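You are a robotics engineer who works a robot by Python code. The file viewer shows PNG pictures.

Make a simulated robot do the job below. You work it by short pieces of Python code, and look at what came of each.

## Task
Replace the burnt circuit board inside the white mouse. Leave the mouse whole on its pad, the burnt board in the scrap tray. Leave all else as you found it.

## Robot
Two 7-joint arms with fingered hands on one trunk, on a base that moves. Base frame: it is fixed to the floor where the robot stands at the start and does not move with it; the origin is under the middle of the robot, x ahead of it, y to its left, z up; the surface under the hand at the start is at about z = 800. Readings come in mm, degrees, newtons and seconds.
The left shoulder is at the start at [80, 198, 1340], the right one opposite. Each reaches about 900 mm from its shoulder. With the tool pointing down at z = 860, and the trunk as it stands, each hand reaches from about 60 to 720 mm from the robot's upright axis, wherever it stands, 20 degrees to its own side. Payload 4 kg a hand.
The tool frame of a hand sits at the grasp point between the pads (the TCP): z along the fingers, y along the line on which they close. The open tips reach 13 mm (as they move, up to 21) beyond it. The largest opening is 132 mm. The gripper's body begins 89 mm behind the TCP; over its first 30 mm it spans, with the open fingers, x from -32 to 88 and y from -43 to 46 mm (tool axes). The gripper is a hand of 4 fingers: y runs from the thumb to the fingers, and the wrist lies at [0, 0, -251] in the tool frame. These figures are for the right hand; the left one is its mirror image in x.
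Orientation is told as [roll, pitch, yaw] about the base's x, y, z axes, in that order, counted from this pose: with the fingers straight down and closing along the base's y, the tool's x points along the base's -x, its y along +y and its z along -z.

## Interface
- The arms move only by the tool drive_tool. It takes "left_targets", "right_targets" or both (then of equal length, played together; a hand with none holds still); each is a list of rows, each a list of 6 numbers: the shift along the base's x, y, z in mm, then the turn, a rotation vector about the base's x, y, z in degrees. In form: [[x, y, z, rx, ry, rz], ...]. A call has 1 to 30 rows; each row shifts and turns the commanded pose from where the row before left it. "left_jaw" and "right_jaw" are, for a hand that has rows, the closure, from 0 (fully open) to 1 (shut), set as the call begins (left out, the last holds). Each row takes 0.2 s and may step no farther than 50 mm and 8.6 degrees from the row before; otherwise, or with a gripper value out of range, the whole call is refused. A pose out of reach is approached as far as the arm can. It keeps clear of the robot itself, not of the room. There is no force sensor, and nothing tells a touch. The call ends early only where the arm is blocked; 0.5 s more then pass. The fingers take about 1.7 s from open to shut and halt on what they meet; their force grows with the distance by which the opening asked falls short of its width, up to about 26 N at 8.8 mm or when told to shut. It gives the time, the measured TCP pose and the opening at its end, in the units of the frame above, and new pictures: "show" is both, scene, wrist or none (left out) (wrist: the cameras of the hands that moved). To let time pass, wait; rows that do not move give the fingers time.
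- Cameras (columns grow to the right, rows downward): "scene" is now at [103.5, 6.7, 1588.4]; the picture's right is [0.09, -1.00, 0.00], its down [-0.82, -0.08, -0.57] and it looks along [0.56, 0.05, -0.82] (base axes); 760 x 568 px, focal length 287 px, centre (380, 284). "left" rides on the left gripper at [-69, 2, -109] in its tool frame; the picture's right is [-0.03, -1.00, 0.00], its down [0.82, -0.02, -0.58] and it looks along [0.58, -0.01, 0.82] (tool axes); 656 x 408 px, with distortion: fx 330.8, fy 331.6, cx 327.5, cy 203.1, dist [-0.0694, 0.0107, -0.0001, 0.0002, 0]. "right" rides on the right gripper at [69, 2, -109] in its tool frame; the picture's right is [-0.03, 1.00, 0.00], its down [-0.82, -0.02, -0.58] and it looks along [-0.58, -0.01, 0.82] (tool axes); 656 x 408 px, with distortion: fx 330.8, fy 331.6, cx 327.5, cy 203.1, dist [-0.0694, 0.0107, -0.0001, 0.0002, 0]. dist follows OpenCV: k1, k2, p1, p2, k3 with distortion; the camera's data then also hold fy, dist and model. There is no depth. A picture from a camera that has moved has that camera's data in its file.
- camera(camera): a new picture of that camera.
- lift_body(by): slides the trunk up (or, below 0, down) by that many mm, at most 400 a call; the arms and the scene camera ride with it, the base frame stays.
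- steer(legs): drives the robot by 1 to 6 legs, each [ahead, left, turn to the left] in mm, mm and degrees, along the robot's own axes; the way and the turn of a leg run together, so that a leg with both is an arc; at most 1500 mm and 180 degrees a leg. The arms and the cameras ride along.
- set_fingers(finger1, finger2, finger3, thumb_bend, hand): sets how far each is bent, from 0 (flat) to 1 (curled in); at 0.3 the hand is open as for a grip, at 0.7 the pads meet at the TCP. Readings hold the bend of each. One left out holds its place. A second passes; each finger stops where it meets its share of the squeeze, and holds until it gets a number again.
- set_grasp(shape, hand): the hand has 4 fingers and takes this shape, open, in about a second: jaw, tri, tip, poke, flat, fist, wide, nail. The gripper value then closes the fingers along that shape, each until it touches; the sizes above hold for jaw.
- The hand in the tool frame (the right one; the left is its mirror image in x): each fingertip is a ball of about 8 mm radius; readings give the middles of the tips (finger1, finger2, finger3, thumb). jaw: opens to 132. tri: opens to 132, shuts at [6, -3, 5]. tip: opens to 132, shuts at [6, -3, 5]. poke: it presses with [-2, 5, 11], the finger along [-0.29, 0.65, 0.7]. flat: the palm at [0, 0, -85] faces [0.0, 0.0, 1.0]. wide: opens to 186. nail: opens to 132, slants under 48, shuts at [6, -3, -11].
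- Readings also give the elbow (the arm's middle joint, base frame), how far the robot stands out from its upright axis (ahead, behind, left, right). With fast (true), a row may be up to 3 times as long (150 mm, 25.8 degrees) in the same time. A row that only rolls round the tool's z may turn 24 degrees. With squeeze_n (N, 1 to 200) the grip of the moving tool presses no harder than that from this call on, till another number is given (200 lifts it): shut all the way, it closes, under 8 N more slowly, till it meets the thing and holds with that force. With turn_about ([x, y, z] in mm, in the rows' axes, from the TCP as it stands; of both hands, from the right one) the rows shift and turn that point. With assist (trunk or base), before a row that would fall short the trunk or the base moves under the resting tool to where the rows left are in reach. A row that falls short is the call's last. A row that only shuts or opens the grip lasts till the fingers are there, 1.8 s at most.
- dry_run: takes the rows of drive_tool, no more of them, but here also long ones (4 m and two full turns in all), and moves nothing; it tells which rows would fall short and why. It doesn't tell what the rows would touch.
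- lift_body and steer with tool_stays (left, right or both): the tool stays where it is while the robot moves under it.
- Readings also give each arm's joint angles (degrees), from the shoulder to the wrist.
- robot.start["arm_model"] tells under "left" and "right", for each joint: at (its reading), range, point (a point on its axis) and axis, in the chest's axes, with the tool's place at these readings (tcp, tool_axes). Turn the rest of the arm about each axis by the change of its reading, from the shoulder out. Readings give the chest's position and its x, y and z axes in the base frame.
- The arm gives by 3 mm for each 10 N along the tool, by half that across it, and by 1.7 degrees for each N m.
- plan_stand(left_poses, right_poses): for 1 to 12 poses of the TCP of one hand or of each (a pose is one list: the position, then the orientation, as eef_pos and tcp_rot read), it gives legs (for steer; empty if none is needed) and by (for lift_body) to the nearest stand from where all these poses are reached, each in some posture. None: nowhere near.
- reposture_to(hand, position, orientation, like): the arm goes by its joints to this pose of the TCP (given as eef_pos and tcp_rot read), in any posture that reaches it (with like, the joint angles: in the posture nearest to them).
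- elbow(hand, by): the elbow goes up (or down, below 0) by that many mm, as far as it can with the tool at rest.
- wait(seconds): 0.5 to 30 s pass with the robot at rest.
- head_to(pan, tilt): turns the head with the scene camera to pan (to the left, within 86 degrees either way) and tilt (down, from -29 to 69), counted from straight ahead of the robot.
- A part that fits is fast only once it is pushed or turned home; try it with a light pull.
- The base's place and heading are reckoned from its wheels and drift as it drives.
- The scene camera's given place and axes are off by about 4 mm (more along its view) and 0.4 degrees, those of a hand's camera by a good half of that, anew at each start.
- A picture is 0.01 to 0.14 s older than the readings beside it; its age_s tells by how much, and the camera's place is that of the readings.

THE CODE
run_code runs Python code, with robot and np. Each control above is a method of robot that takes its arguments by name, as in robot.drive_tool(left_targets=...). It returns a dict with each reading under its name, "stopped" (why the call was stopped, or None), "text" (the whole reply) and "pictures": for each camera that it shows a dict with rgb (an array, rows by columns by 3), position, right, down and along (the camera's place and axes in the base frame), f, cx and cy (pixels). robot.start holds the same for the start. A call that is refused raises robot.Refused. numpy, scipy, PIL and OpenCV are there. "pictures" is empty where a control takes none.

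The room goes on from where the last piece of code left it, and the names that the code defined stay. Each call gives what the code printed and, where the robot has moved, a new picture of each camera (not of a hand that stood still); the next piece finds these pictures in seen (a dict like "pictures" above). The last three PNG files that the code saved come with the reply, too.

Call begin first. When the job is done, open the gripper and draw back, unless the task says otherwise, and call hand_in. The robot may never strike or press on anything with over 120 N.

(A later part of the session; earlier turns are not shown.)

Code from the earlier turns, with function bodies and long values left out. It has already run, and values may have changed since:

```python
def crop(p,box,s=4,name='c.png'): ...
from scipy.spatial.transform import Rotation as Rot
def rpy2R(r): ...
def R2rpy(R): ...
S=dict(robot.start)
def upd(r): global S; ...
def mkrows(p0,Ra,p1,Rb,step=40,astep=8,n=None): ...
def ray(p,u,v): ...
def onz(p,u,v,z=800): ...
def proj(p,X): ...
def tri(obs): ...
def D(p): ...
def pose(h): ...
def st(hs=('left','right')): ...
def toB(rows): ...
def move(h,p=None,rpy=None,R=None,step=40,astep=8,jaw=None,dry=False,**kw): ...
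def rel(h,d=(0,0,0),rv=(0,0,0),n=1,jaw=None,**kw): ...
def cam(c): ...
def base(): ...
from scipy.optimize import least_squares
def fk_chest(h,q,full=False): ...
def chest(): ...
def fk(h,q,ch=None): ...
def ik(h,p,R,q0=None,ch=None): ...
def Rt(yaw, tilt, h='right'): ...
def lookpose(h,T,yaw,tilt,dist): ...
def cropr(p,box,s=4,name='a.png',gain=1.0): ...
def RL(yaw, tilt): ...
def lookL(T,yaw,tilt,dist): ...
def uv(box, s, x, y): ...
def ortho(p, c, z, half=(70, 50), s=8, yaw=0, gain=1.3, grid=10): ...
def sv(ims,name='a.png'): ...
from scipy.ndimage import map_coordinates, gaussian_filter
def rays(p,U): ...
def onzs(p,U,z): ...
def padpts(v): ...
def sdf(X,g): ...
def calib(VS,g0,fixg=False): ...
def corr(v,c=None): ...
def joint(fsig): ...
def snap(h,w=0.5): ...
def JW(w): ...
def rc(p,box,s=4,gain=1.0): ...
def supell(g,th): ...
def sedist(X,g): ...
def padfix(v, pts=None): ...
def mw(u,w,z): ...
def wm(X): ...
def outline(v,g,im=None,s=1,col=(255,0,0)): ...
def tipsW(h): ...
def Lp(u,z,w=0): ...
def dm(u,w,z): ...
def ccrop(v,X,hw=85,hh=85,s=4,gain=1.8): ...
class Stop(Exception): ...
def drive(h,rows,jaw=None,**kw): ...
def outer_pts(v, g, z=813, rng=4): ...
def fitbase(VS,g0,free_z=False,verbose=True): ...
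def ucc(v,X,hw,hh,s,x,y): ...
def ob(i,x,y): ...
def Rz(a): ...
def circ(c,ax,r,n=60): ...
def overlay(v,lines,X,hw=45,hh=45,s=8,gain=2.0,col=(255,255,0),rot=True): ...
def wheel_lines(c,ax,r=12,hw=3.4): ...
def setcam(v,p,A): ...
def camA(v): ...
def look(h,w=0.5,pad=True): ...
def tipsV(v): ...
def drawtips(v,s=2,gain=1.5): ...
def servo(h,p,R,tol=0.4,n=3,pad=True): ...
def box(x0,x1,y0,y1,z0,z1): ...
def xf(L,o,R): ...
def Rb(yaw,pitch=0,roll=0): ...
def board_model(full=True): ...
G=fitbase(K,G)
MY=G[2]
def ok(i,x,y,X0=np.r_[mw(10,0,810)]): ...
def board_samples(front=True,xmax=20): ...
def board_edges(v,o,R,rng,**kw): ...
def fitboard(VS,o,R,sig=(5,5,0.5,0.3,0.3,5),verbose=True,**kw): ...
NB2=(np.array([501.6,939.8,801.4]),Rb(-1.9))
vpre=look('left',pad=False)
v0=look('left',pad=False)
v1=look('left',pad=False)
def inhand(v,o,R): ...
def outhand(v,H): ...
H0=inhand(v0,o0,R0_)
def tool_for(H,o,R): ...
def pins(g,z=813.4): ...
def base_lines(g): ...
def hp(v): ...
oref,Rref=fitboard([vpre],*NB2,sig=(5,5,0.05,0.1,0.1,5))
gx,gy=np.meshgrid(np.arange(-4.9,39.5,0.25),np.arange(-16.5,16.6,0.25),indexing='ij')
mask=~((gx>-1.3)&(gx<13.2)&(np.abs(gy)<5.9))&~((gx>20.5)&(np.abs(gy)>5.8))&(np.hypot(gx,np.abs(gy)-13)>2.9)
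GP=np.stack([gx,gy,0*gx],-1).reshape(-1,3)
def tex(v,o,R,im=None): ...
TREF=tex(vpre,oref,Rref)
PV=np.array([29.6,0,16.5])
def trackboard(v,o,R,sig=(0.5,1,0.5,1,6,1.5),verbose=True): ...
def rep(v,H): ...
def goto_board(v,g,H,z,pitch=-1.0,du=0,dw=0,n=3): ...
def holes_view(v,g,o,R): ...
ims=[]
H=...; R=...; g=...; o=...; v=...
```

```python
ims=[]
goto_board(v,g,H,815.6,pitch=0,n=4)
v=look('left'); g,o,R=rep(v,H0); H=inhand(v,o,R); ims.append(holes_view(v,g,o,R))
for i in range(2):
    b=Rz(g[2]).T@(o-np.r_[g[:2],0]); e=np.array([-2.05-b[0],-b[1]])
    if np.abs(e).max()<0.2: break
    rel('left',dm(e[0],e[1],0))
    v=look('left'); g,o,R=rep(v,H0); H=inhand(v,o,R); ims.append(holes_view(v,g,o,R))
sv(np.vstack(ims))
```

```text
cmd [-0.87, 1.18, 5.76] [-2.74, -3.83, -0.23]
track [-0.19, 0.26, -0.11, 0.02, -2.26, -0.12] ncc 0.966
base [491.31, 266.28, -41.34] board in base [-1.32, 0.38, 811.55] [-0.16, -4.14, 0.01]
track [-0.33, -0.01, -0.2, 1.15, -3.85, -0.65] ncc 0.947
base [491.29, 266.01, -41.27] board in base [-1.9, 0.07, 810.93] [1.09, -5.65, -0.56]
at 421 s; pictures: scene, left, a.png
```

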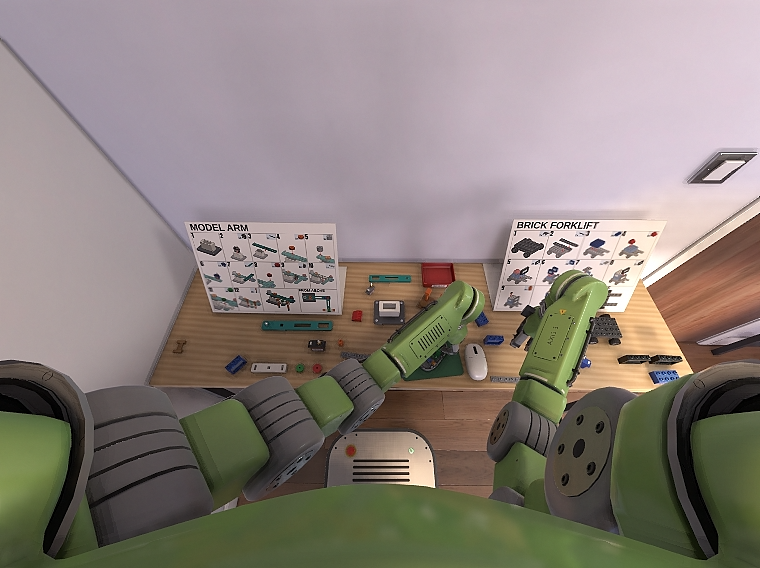

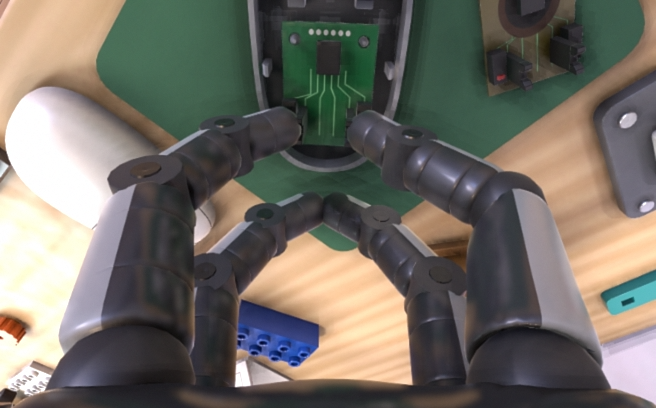

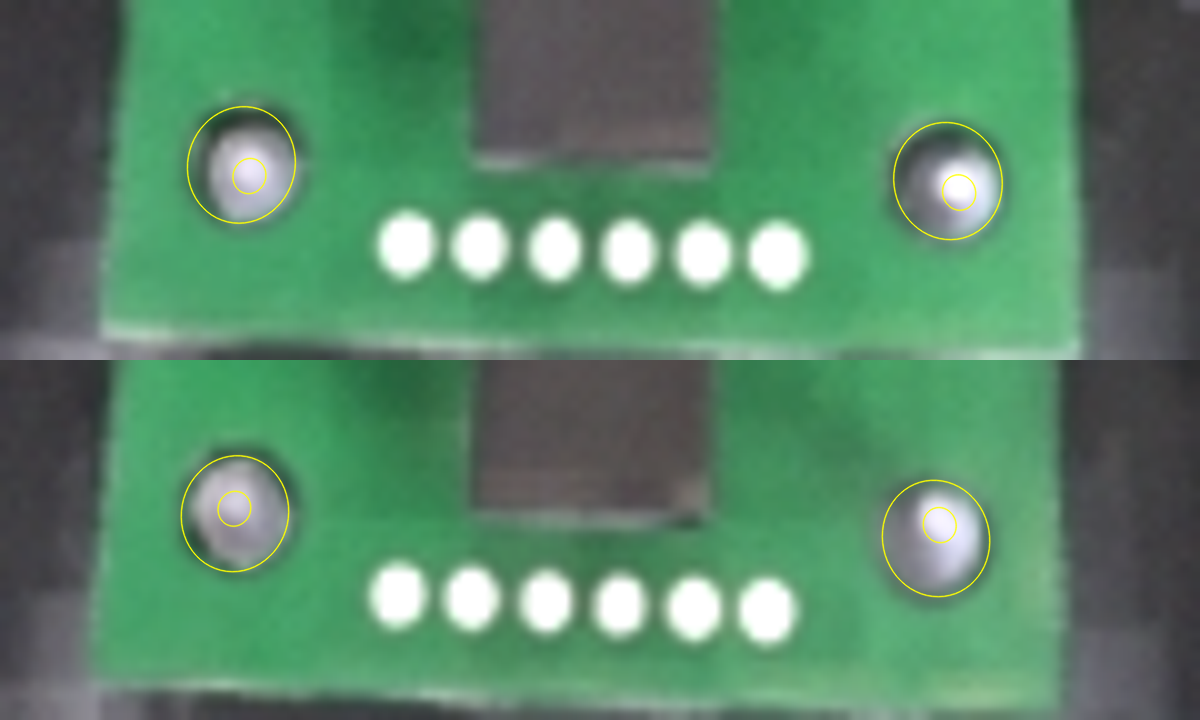

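```python
ims=[]
def pinch_err(g,o,R,z=809.4):
    Rm=Rz(g[2]); tgt=np.r_[g[:2],0]+Rm@(np.array([-2.05,0,z])+PV); return Rm.T@(tgt-(o+R@PV))
e=pinch_err(g,o,R); print(e)
for frac in (0.55,0.9):
    e=pinch_err(g,o,R); rel('left',dm(*(e*frac)),n=3)
    v=look('left'); g,o,R=rep(v,H0); H=inhand(v,o,R); print(pinch_err(g,o,R)); ims.append(holes_view(v,g,o,R))
sv(np.vstack(ims))
```

```text
[ 1.6  0.5 -4.4]
track [-0.36, -0.09, 0.02, 1.06, -0.83, -0.18] ncc 0.961
base [491.2, 265.6, -41.36] board in base [-2.31, 0.31, 811.3] [0.97, -2.67, 0.01]
[ 1.1 -0.  -3.3]
track [-0.13, -0.13, 0.39, 0.08, 2.2, -0.09] ncc 0.959
base [491.09, 265.18, -41.13] board in base [-1.84, -0.01, 810.46] [-0.03, 0.47, -0.08]
[-0.3  0.  -0.8]
at 424 s; pictures: scene, left, a.png
```

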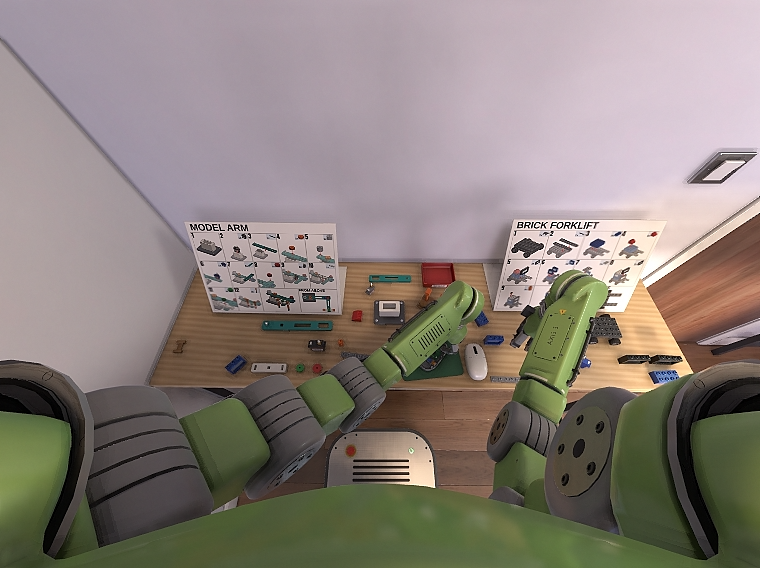

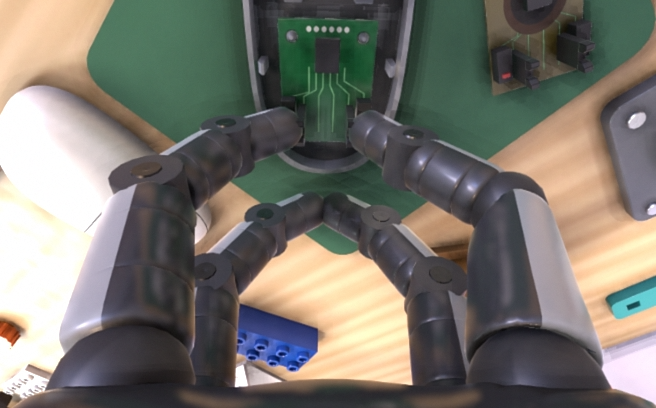

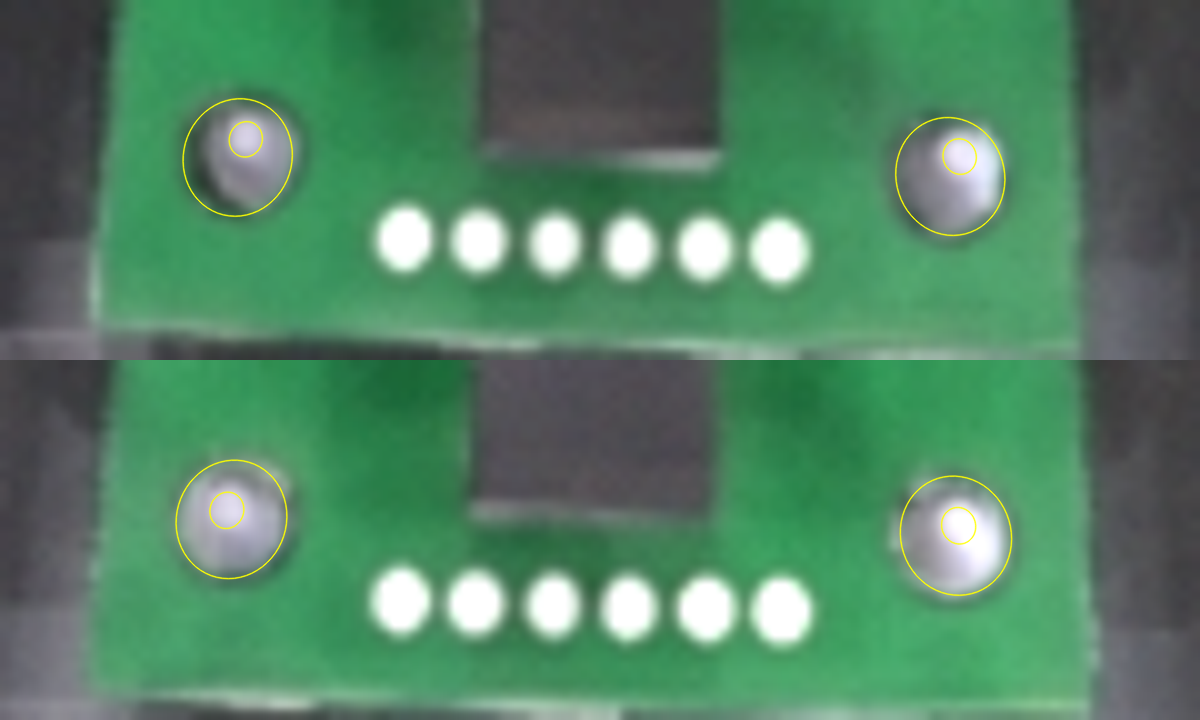

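```python
rel('left',dm(0,0,-1.0),n=2)
v=look('left'); g,o,R=rep(v,H0)
rel('left',jaw=JW(34)); upd(robot.wait(seconds=0.7))
rel('left',[0,0,15],n=3); rel('left',[0,0,20],n=2,jaw=0)
def survey(h,T,specs,minz=848):
    out=[]
    for yaw,tilt,dist in specs:
        p,R=lookL(T,yaw,tilt,dist) if h=='left' else lookpose('right',T,yaw,tilt,dist)
        p[2]=max(p[2],minz); q,e=ik(h,p,R)
        if e>1: print('skip',yaw,tilt); continue
        move(h,p+[0,0,30],R=R,step=20,astep=6); move(h,p,R=R,step=15); out.append(look(h)); rel(h,[0,0,30],n=2)
    return out
K2=survey('left',mw(12,0,825),[(MY,0,150),(MY,25,150),(MY-50,12,160)])
G=fitbase(K2,g); MC=G[:2].copy(); MY=G[2]
o,R=fitboard(K2,mw(-2.05,0,809.6),Rb(MY),sig=(2,2,3,3,3,2)); print(wm(o))
sv([ccrop(K2[1],mw(14,0,812),55,70,6,1.3),ccrop(K2[2],mw(14,0,812),70,70,6,1.3)],'a.png')
```

```text
track [-0.13, 0.25, 0.58, -0.12, 2.02, -0.1] ncc 0.961
base [491.12, 265.12, -41.14] board in base [-1.82, -0.0, 810.23] [-0.26, 0.3, -0.06]
base [491.07, 265.59, -41.35, 813.0] n 342 med 0.18
board [489.36, 267.33, 809.72] [-2.28, -0.6, -41.57] n 214 med px 0.52
[ -2.4   0.2 809.7]
at 441 s; pictures: scene, left, a.png
```

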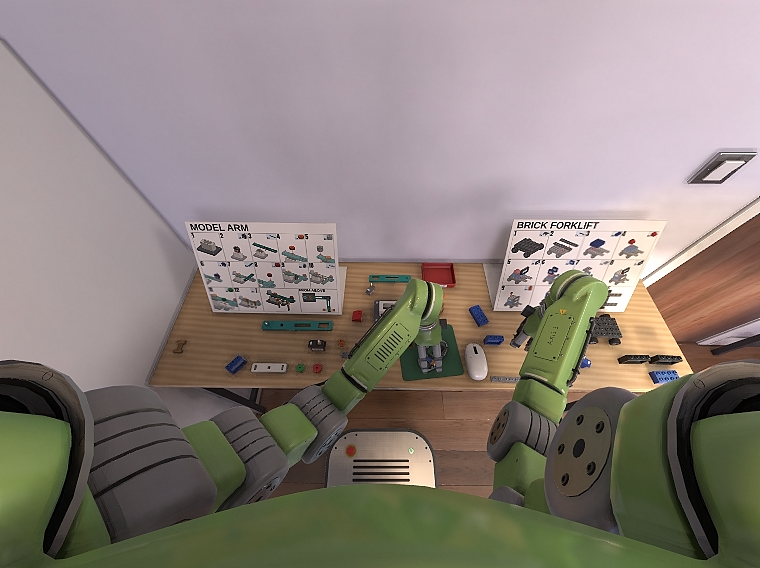

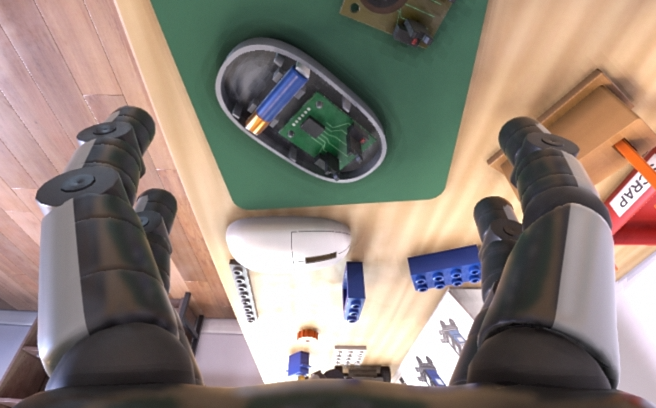

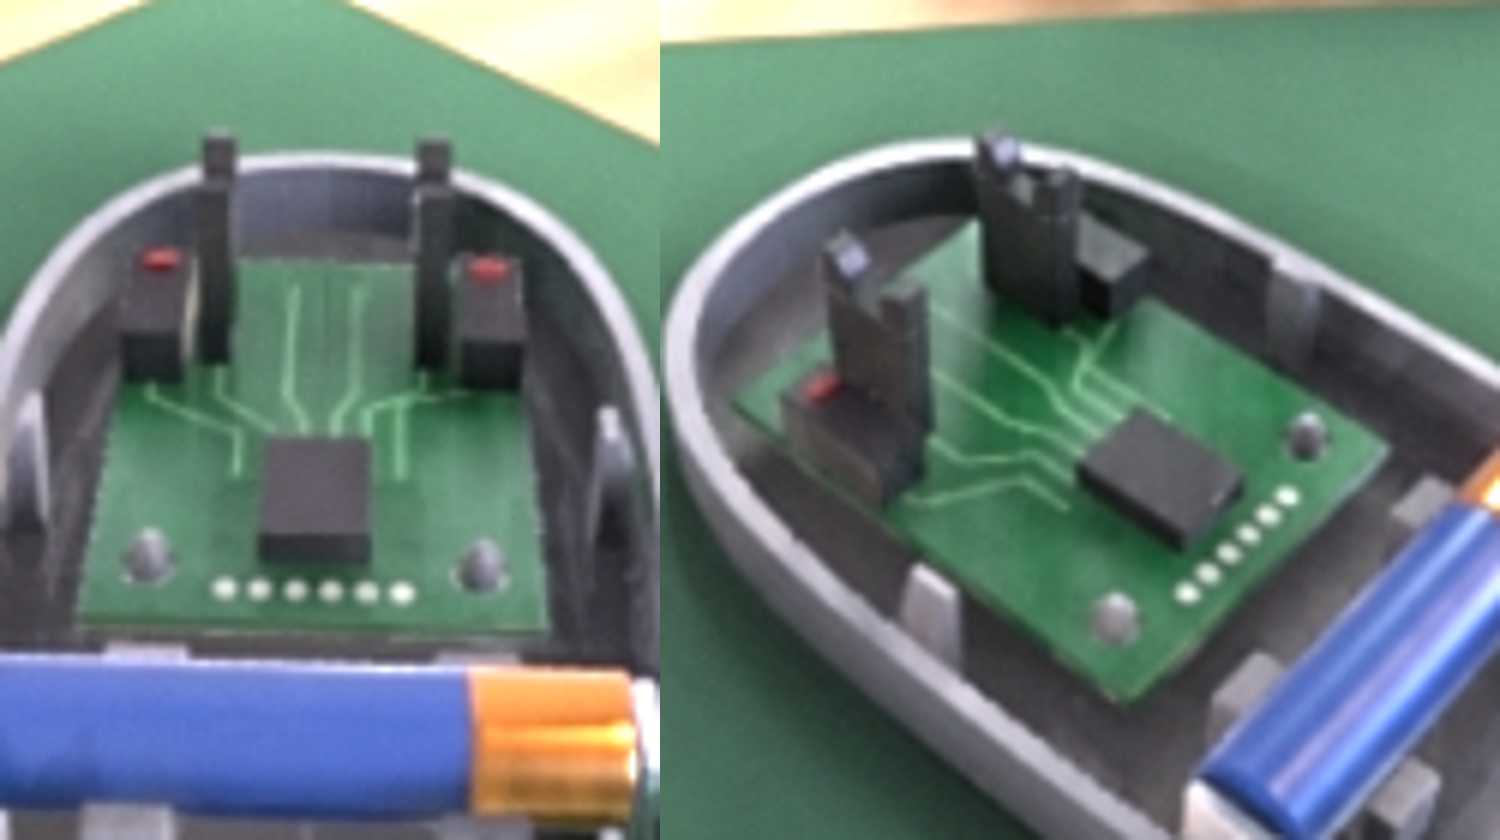

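```python
def blob(v,X,kind,r=4):
    u,w=proj(v,X)[0]; im=v['rgb'].astype(float)
    m=im.min(2) if kind=='white' else im[...,0]-im[...,1]
    for it in range(3):
        x0,y0=int(round(u)),int(round(w)); yy,xx=np.mgrid[y0-r:y0+r+1,x0-r:x0+r+1]; p=m[yy,xx]*(np.hypot(xx-u,yy-w)<=r-0.5)
        p=np.clip(p-0.55*p.max(),0,None); u,w=(p*xx).sum()/p.sum(),(p*yy).sum()/p.sum()
    return v,u,w
def checkboard(VS):
    for name,X,k,r in (('dotL',(-5.2,6.3,809.5),'white',3),('dotR',(-5.2,-6.3,809.5),'white',3),('redL',(29.4,14.6,816.3),'red',6),('redR',(29.4,-14.6,816.3),'red',6)):
        vs=[v for v in VS if not(name=='redR' and abs(np.degrees(np.arctan2(v['along'][1],v['along'][0]))-MY+50)<25)]
        Xw,res=tri([blob(v,mw(*X),k,r) for v in vs]); print(name,np.round(wm(Xw),2).tolist(),np.abs(res).max())
checkboard(K2)
Rh=RL(MY,0); Pp=mw(3.5,0,821.5)-Rh@np.array([-18,0,5])
move('left',Pp+[0,0,45],R=Rh,step=20)
rel('left',jaw=1,squeeze_n=10); upd(robot.set_fingers(finger2=0.46,finger3=0.46,hand='left')); upd(robot.wait(seconds=0.5)); print(S['left_fingertips'])
v=servo('left',Pp+[0,0,5],Rh,n=2); print(wm(tipsV(v)))
```

```text
dotL [-4.65, 6.88, 809.96] 0.2
dotR [-4.65, -6.72, 809.95] 0.1
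redL [29.89, 14.94, 816.19] 0.2
redR [29.97, -14.81, 816.03] 0.2
[[-18.2, 3.7, 5.1], [17.9, 23.5, 6.7], [18.3, -22.4, 5.9], [-17.9, -7.4, 5.6]]
  err [1.94, 0.74, -39.44] [-0.0, -0.17, -0.02] 44
  err [0.38, -1.44, 0.07] [0.03, -0.16, 0.0] 51
[[  3.4  -3.1 826.7]
 [ 39.6 -47.2 826.9]
 [ 39.8  48.  826.9]
 [  3.7   8.  826.3]]
at 453 s; pictures: scene, left
```

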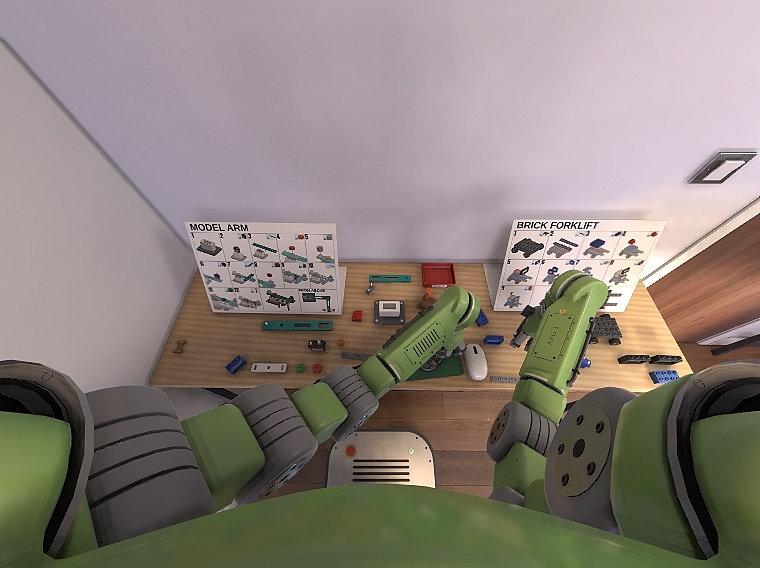

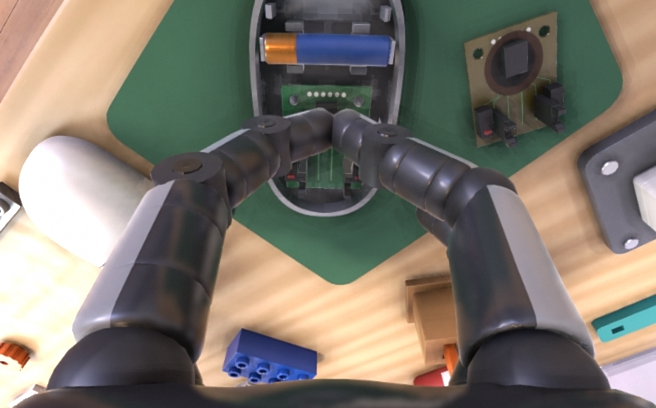

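```python
rel('left',dm(0,-2.2,0))
for i,dz in enumerate((-3,-1.5,-1.5,-1.5,-1.5)):
    rel('left',[0,0,dz]); v=look('left'); t=wm(tipsV(v))[[0,3]]; print(i,np.round(t,1).tolist(),np.round(v['p'][2],1))
rel('left',[0,0,14],n=3); rel('left',[0,0,25],n=2); rel('left',jaw=0)
K3=survey('left',mw(12,0,825),[(MY,0,150),(MY,25,150),(MY-50,12,160)])
G=fitbase(K3,G); MC=G[:2].copy(); MY=G[2]; checkboard(K3)
sv([ccrop(K3[1],mw(14,0,812),55,70,6,1.3),ccrop(K3[2],mw(14,0,812),70,70,6,1.3)],'a.png')
```

```text
0 [[3.9, -5.8, 822.9], [4.2, 5.3, 822.4]] 828.1
1 [[4.0, -5.6, 821.9], [4.3, 5.5, 821.5]] 827.1
2 [[4.2, -5.6, 821.4], [4.5, 5.5, 821.0]] 826.6
3 [[4.6, -6.0, 821.2], [4.9, 5.1, 820.8]] 826.4
4 [[4.9, -6.0, 821.0], [5.2, 5.1, 820.6]] 826.2
base [491.66, 265.98, -41.02, 813.0] n 350 med 0.19
dotL [-4.81, 7.18, 810.01] 0.1
dotR [-4.82, -6.42, 810.06] 0.1
redL [29.49, 15.29, 816.41] 0.2
redR [29.7, -14.41, 816.29] 0.2
at 474 s; pictures: scene, left, a.png
```

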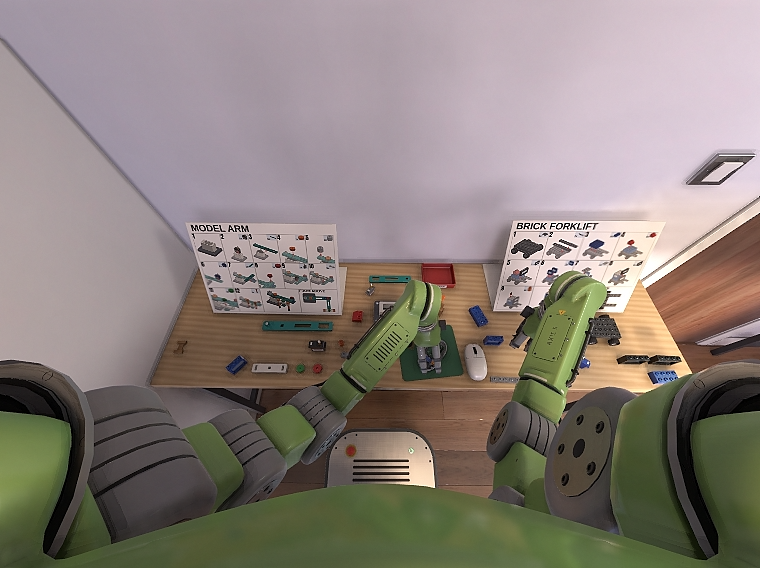

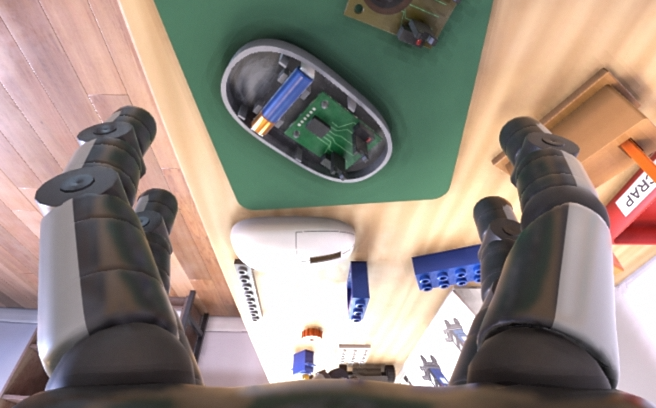

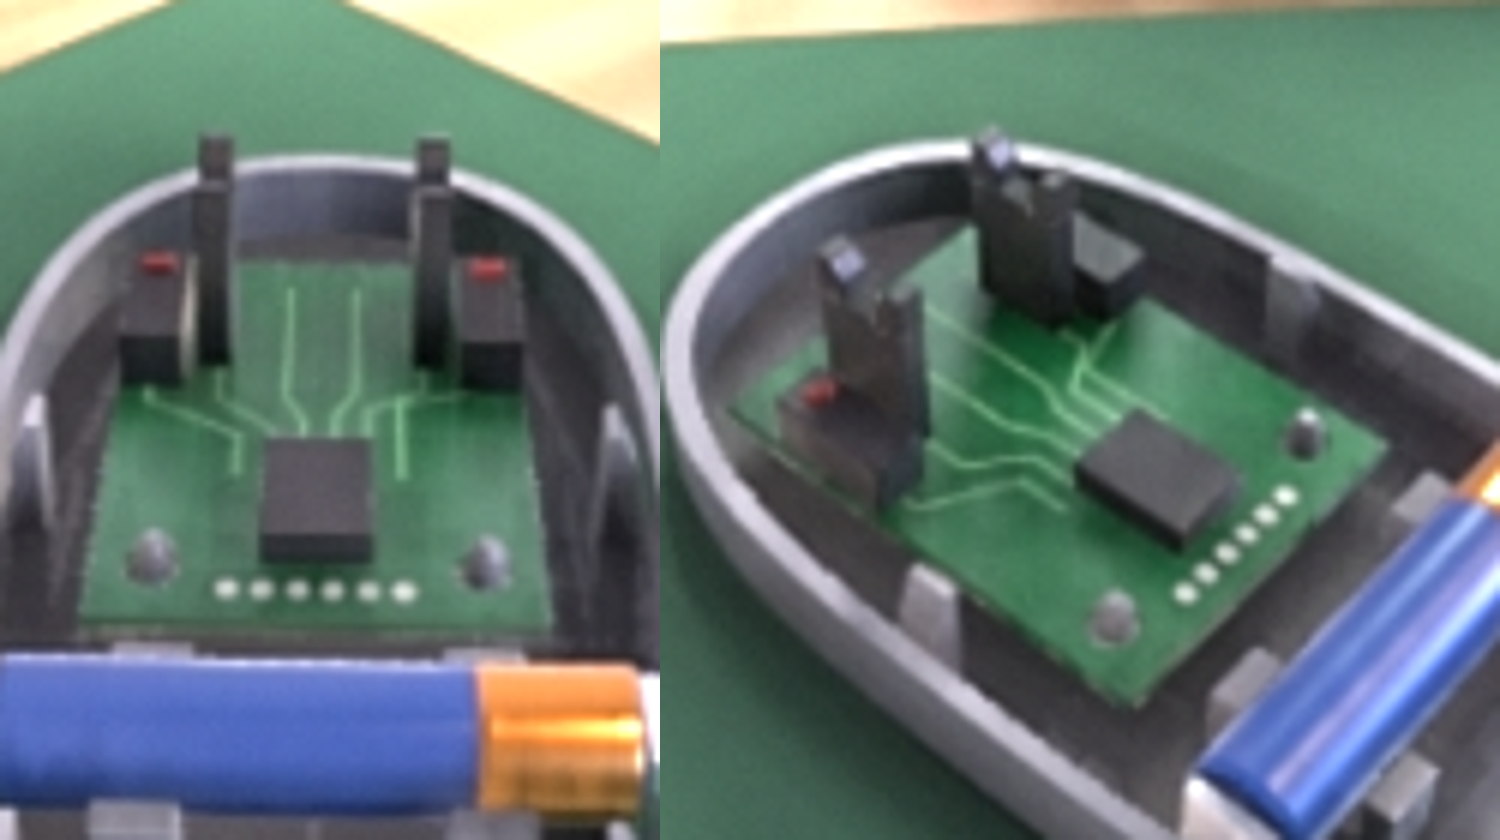

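```python
SB=(mw(-1.95,0.3,809.5),Rb(MY))
sv([overlay(v,xf(board_model(),*SB),mw(27,0,820),40,35,6,1.6) for v in K3],'c.png')
WT=mw(27.65,0.3,825.1)
p,R=lookL(WT+[0,0,15],MY-45,22,235); print(p,ik('left',p,R))
move('left',p+[0,0,15],R=R,step=20,astep=6); move('left',p,R=R)
Rw=rpy2R([0,0,MY+90]); WH=np.array([-18,0,5.9])
move('right',WT+[0,0,60]-Rw@WH,R=Rw,step=20)
move('right',WT+[0,0,22]-Rw@WH,R=Rw,step=12)
v=look('right'); l=look('left',0); st(); print(S['right_fingertips'],v['npad'],l['npad'])
c=v['p']+v['R']@WH; ax=v['R']@[1,0,0]; print(wm(c))
sv([overlay(v,wheel_lines(c,ax,11.5,3.3),c,45,45,8,2.5),overlay(l,wheel_lines(c,ax,11.5,3.3),c,36,36,10,1.3)])
```

```text
[505.9 341.6 892.5] (array([-31. ,  -3.8,  13. ,  97.7, 160. , 114.4,   0.8]), np.float64(0.0001157005649418065))
left [505.  341.9 892.3] [ 0.1 22.5 94.1] w 131.7 j [-31.1, -4.5, 13.5, 98.1, 160.3, 114.3, 1.1]
right [500.6 233.1 852. ] [ 0.   0.  48.8] w 3.5 j [-1.9, -34.5, 54.9, 74.6, 141.1, 116.4, 3.8]
[[17.5, 7.9, 5.1], [-17.7, 18.0, 5.2], [-18.1, -17.9, 5.5], [18.0, -4.8, 5.3]] 82 116
[ 28.8  -0.5 845.7]
at 481 s; pictures: scene, right, left, c.png, a.png
```

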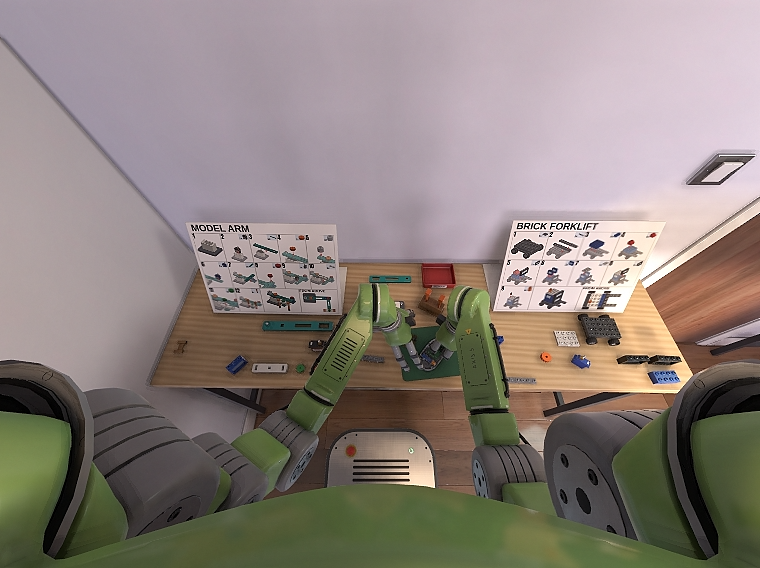

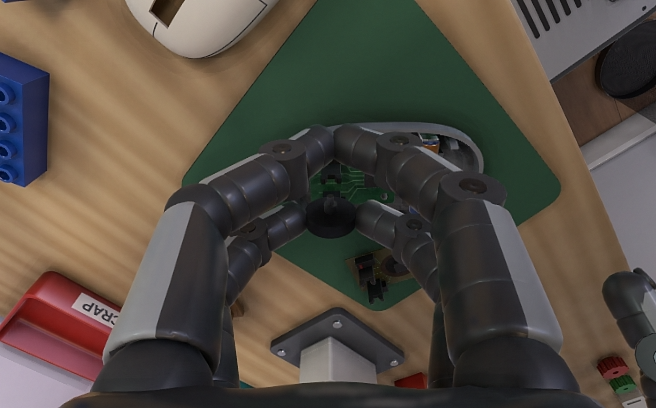

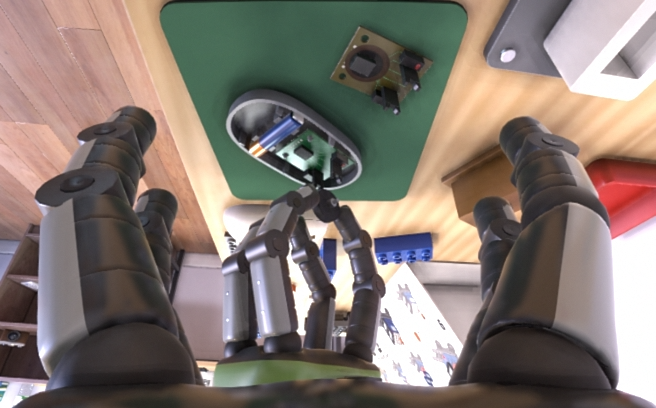

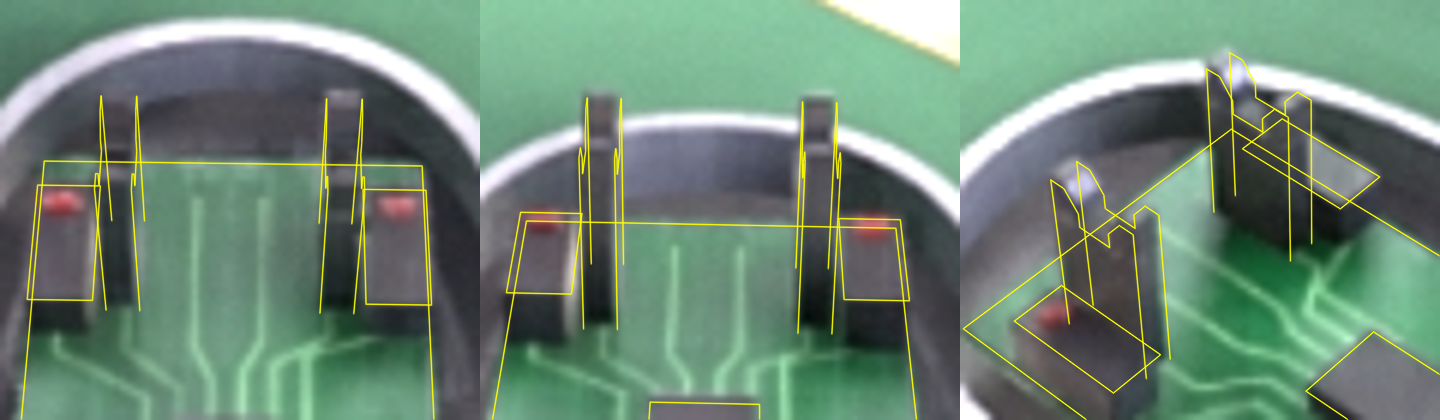

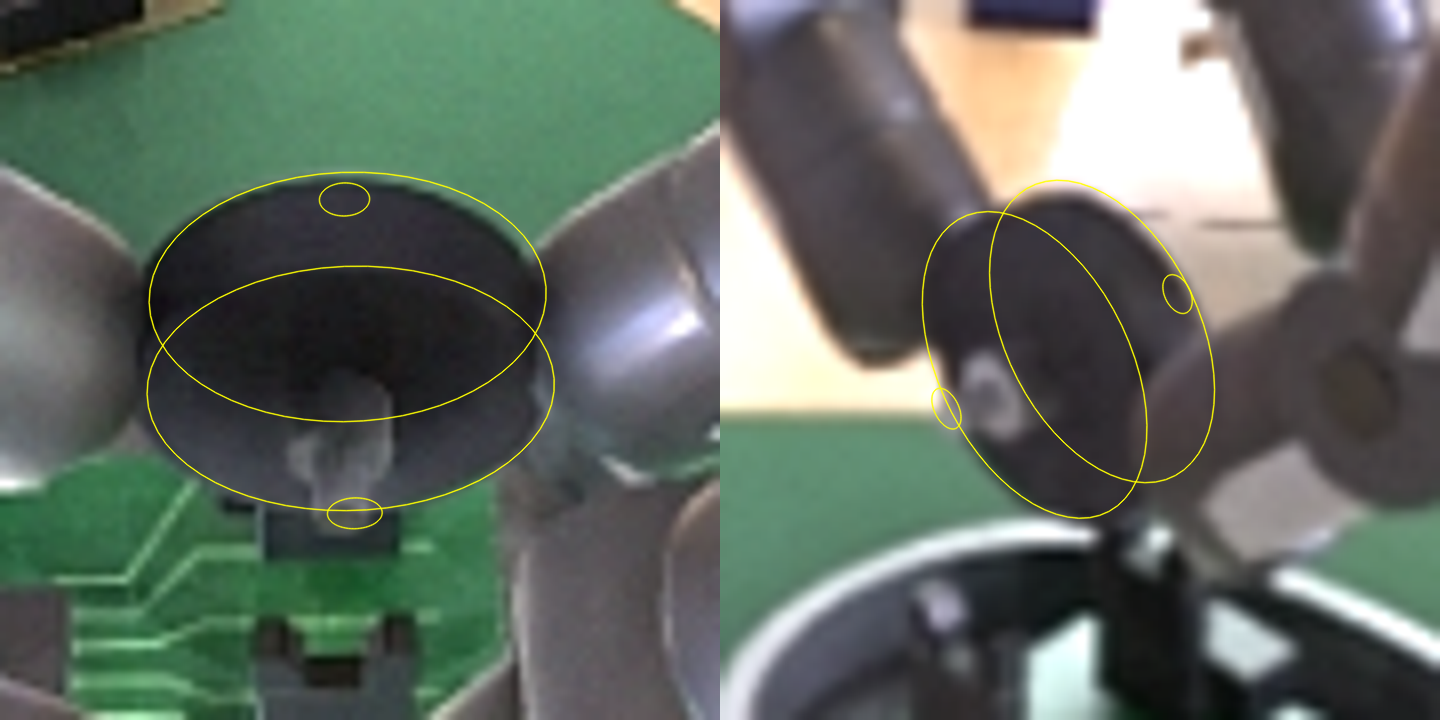

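```python
WH=np.array([-18,0.55,6.1])
def both(v,l,gain=2.5):
    c=v['p']+v['R']@WH; ax=v['R']@[1,0,0]; print('wheel',np.round(wm(c),2).tolist())
    L=wheel_lines(c,ax,11.4,3.3)+[circ(c+s*ax*7.3,ax,2.7) for s in (1,-1)]
    Fk=xf([m for m in board_model() if len(m)==10],*SB)
    a=overlay(v,L+Fk,c-[0,0,4],36,36,10,gain); b=overlay(l,L+Fk,c-[0,0,4],30,30,12,1.5)
    a0=overlay(v,[],c-[0,0,4],36,36,10,gain); b0=overlay(l,[],c-[0,0,4],30,30,12,1.5)
    sv([a,b],'a.png'); sv([a0,b0],'b.png')
v=servo('right',WT+[0,0,7]-Rw@WH,Rw,tol=0.3,n=3); l=look('left',0); both(v,l)
```

```text
err [0.13, 0.94, -13.35] [-0.01, 0.05, 0.1] 83
  err [-0.05, 0.01, -0.01] [0.05, 0.04, 0.12] 78
wheel [27.73, 0.33, 832.1]
at 483 s; pictures: scene, right, a.png, b.png
```

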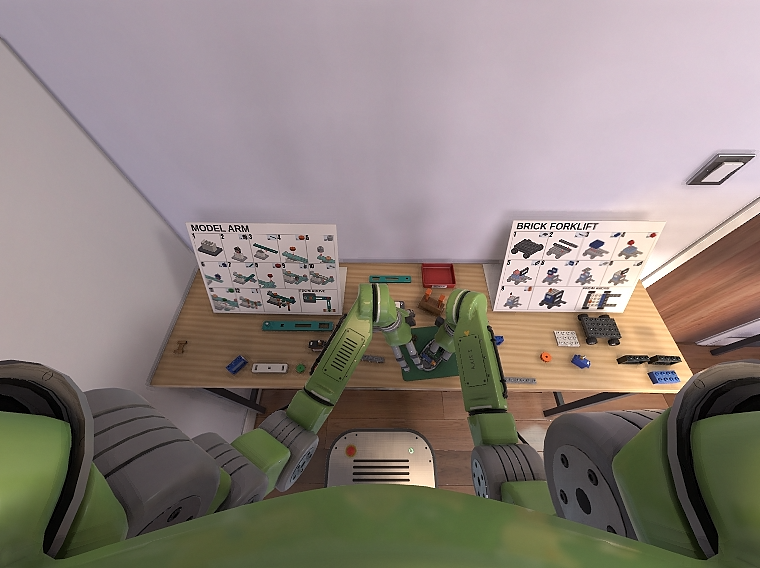

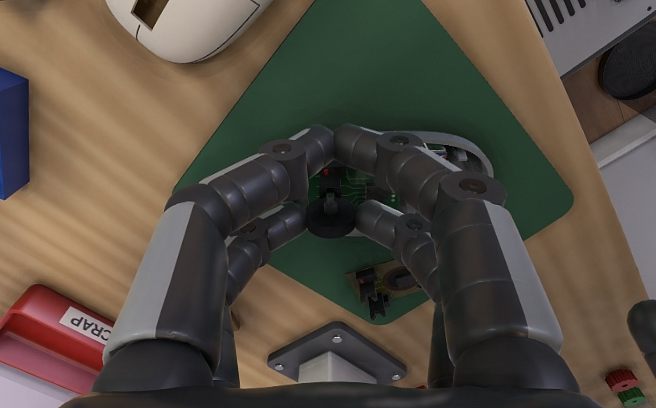

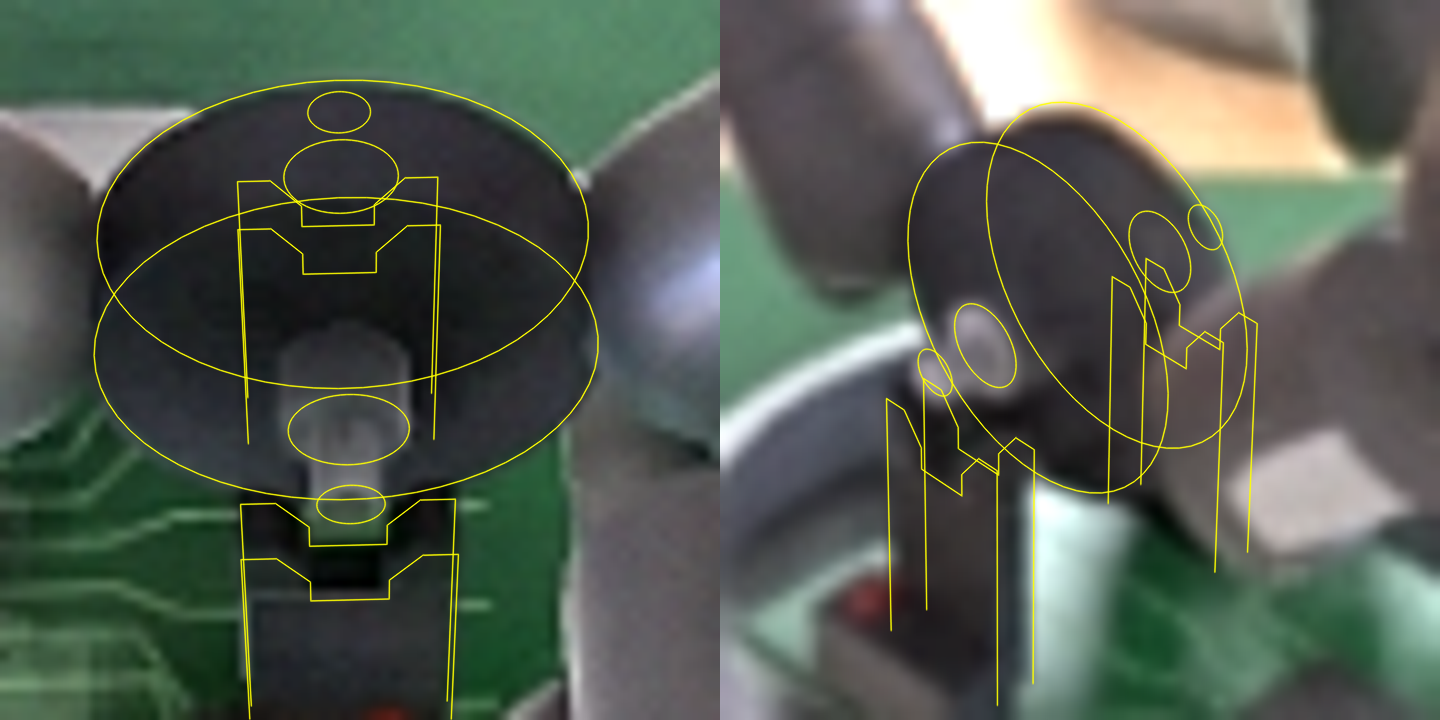

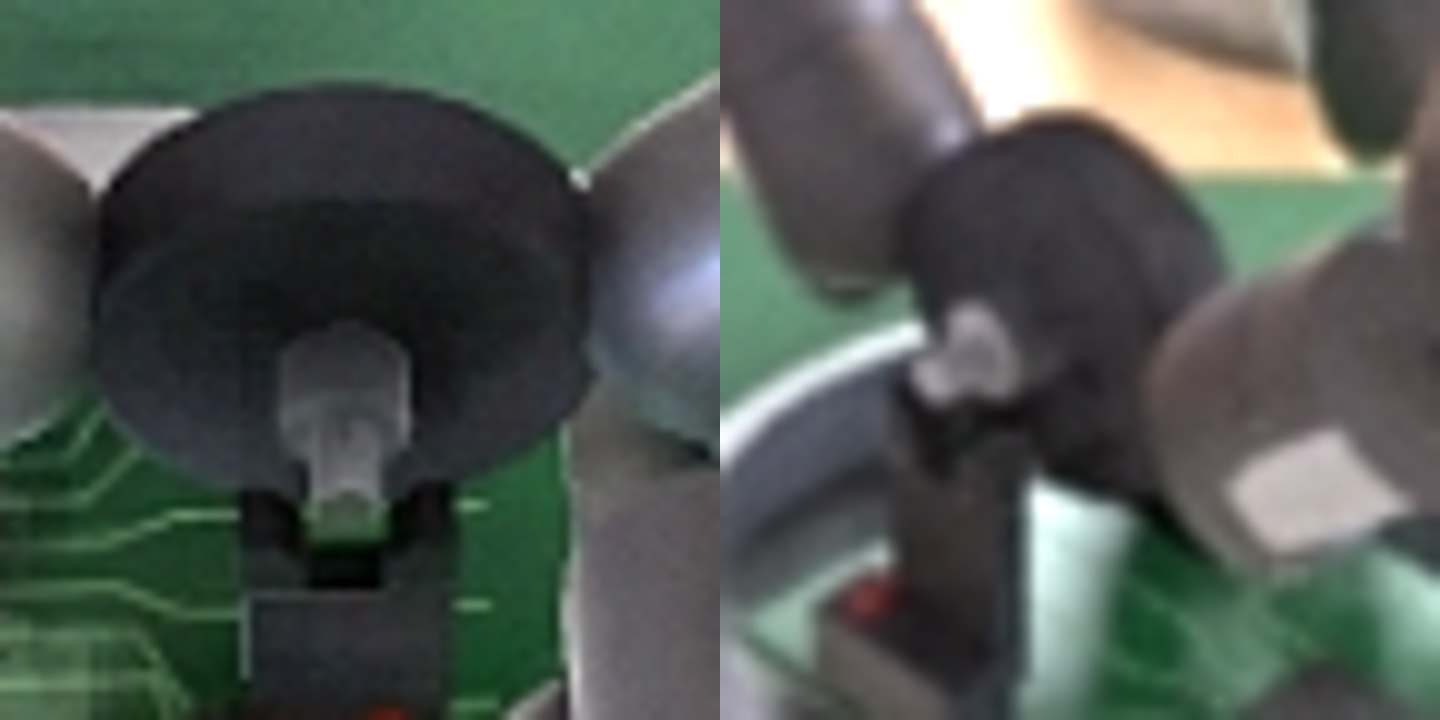

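```python
rel('right',dm(0,0.1,-3.2),n=4); v=look('right'); print(wm(v['p']+v['R']@WH))
e=wm(WT)-wm(v['p']+v['R']@WH); rel('right',dm(e[0]*0.7,e[1]*0.7,e[2]+0.3),n=4)
v=look('right'); l=look('left',0); both(v,l); fitbase([l],G)
```

```text
[ 27.4   0.3 829.6]
wheel [28.01, 0.48, 825.5]
base [491.53, 266.06, -40.73, 813.0] n 94 med 0.19
at 486 s; pictures: scene, right, a.png, b.png
```

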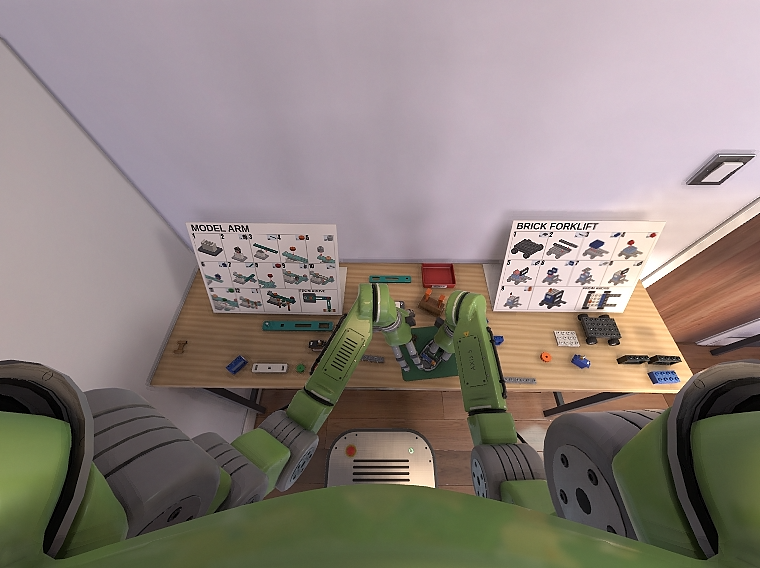

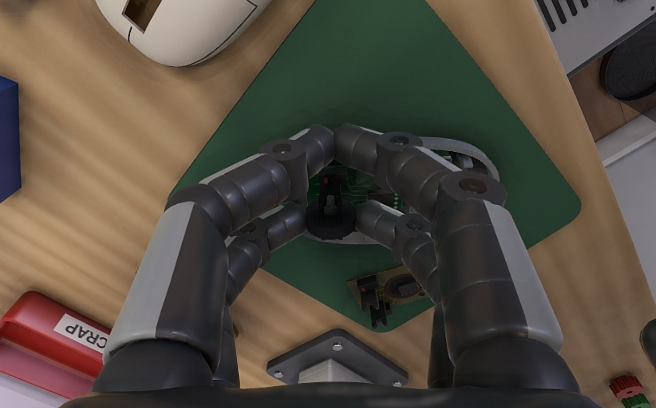

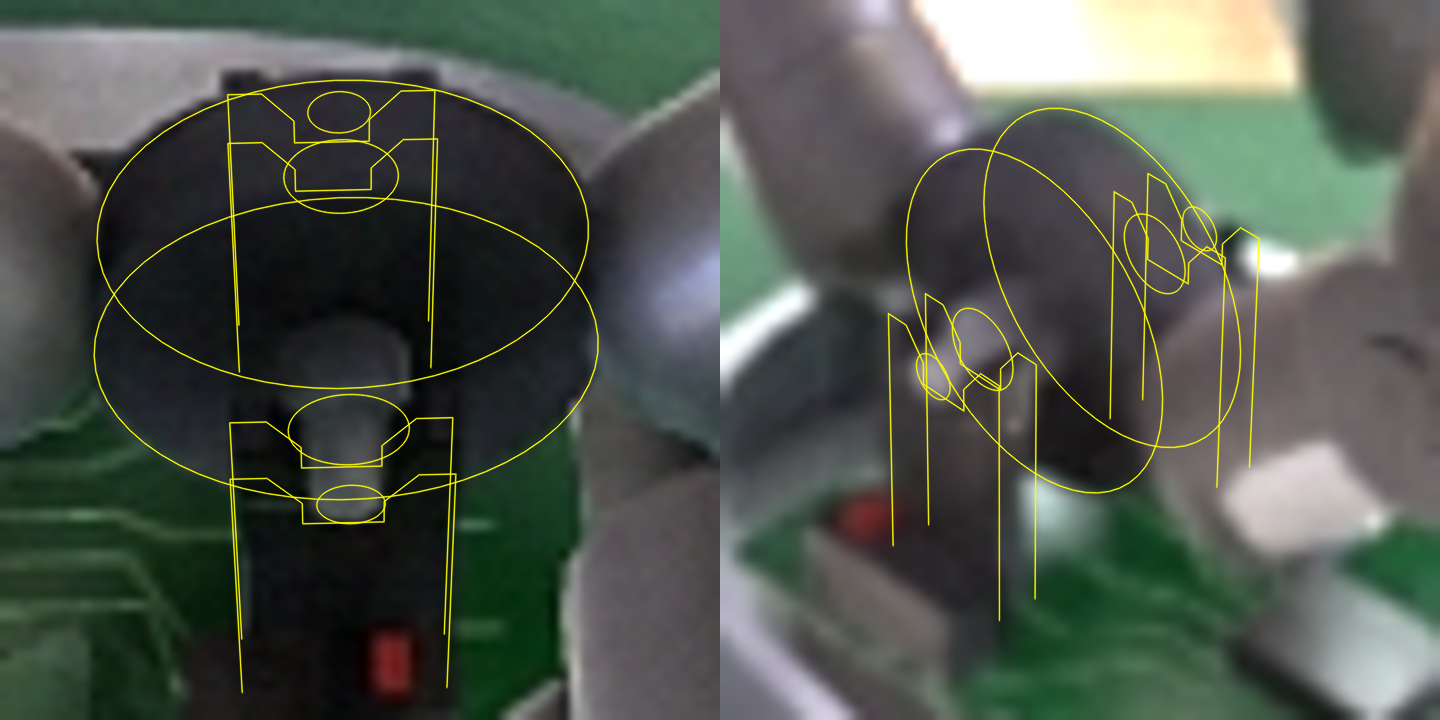

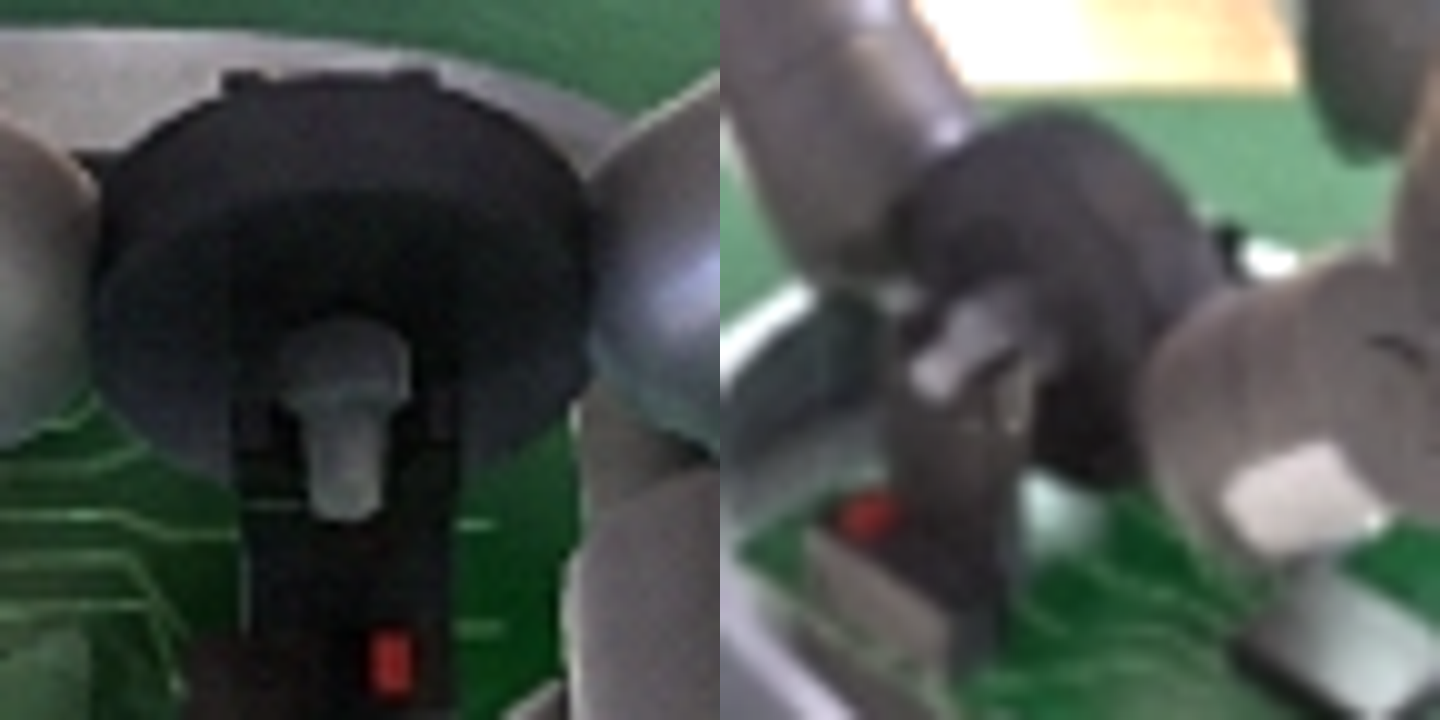

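```python
rel('right',jaw=JW(34)); upd(robot.wait(seconds=0.8))
rel('right',[0,0,22],n=4); v=look('right')
rel('right',[0,0,25],n=2); move('right',[510,90,910],R=Rw,step=25)
K4=survey('left',mw(22,0,830),[(MY,0,150),(MY,28,150)],minz=858)
G=fitbase(K4,G); MC=G[:2].copy(); MY=G[2]
c=mw(27.7,0.3,825.6); ax=Rz(MY)@[0,1,0]
sv(np.vstack([np.hstack([overlay(x,L,c,40,40,6,g_) for x,g_ in ((v,2.5),(K4[0],1.6),(K4[1],1.6))]) for L in ([],wheel_lines(c,ax,11.4,3.3))]))
```

```text
base [491.66, 265.89, -40.99, 813.0] n 184 med 0.19
at 501 s; pictures: scene, right, left, a.png
```

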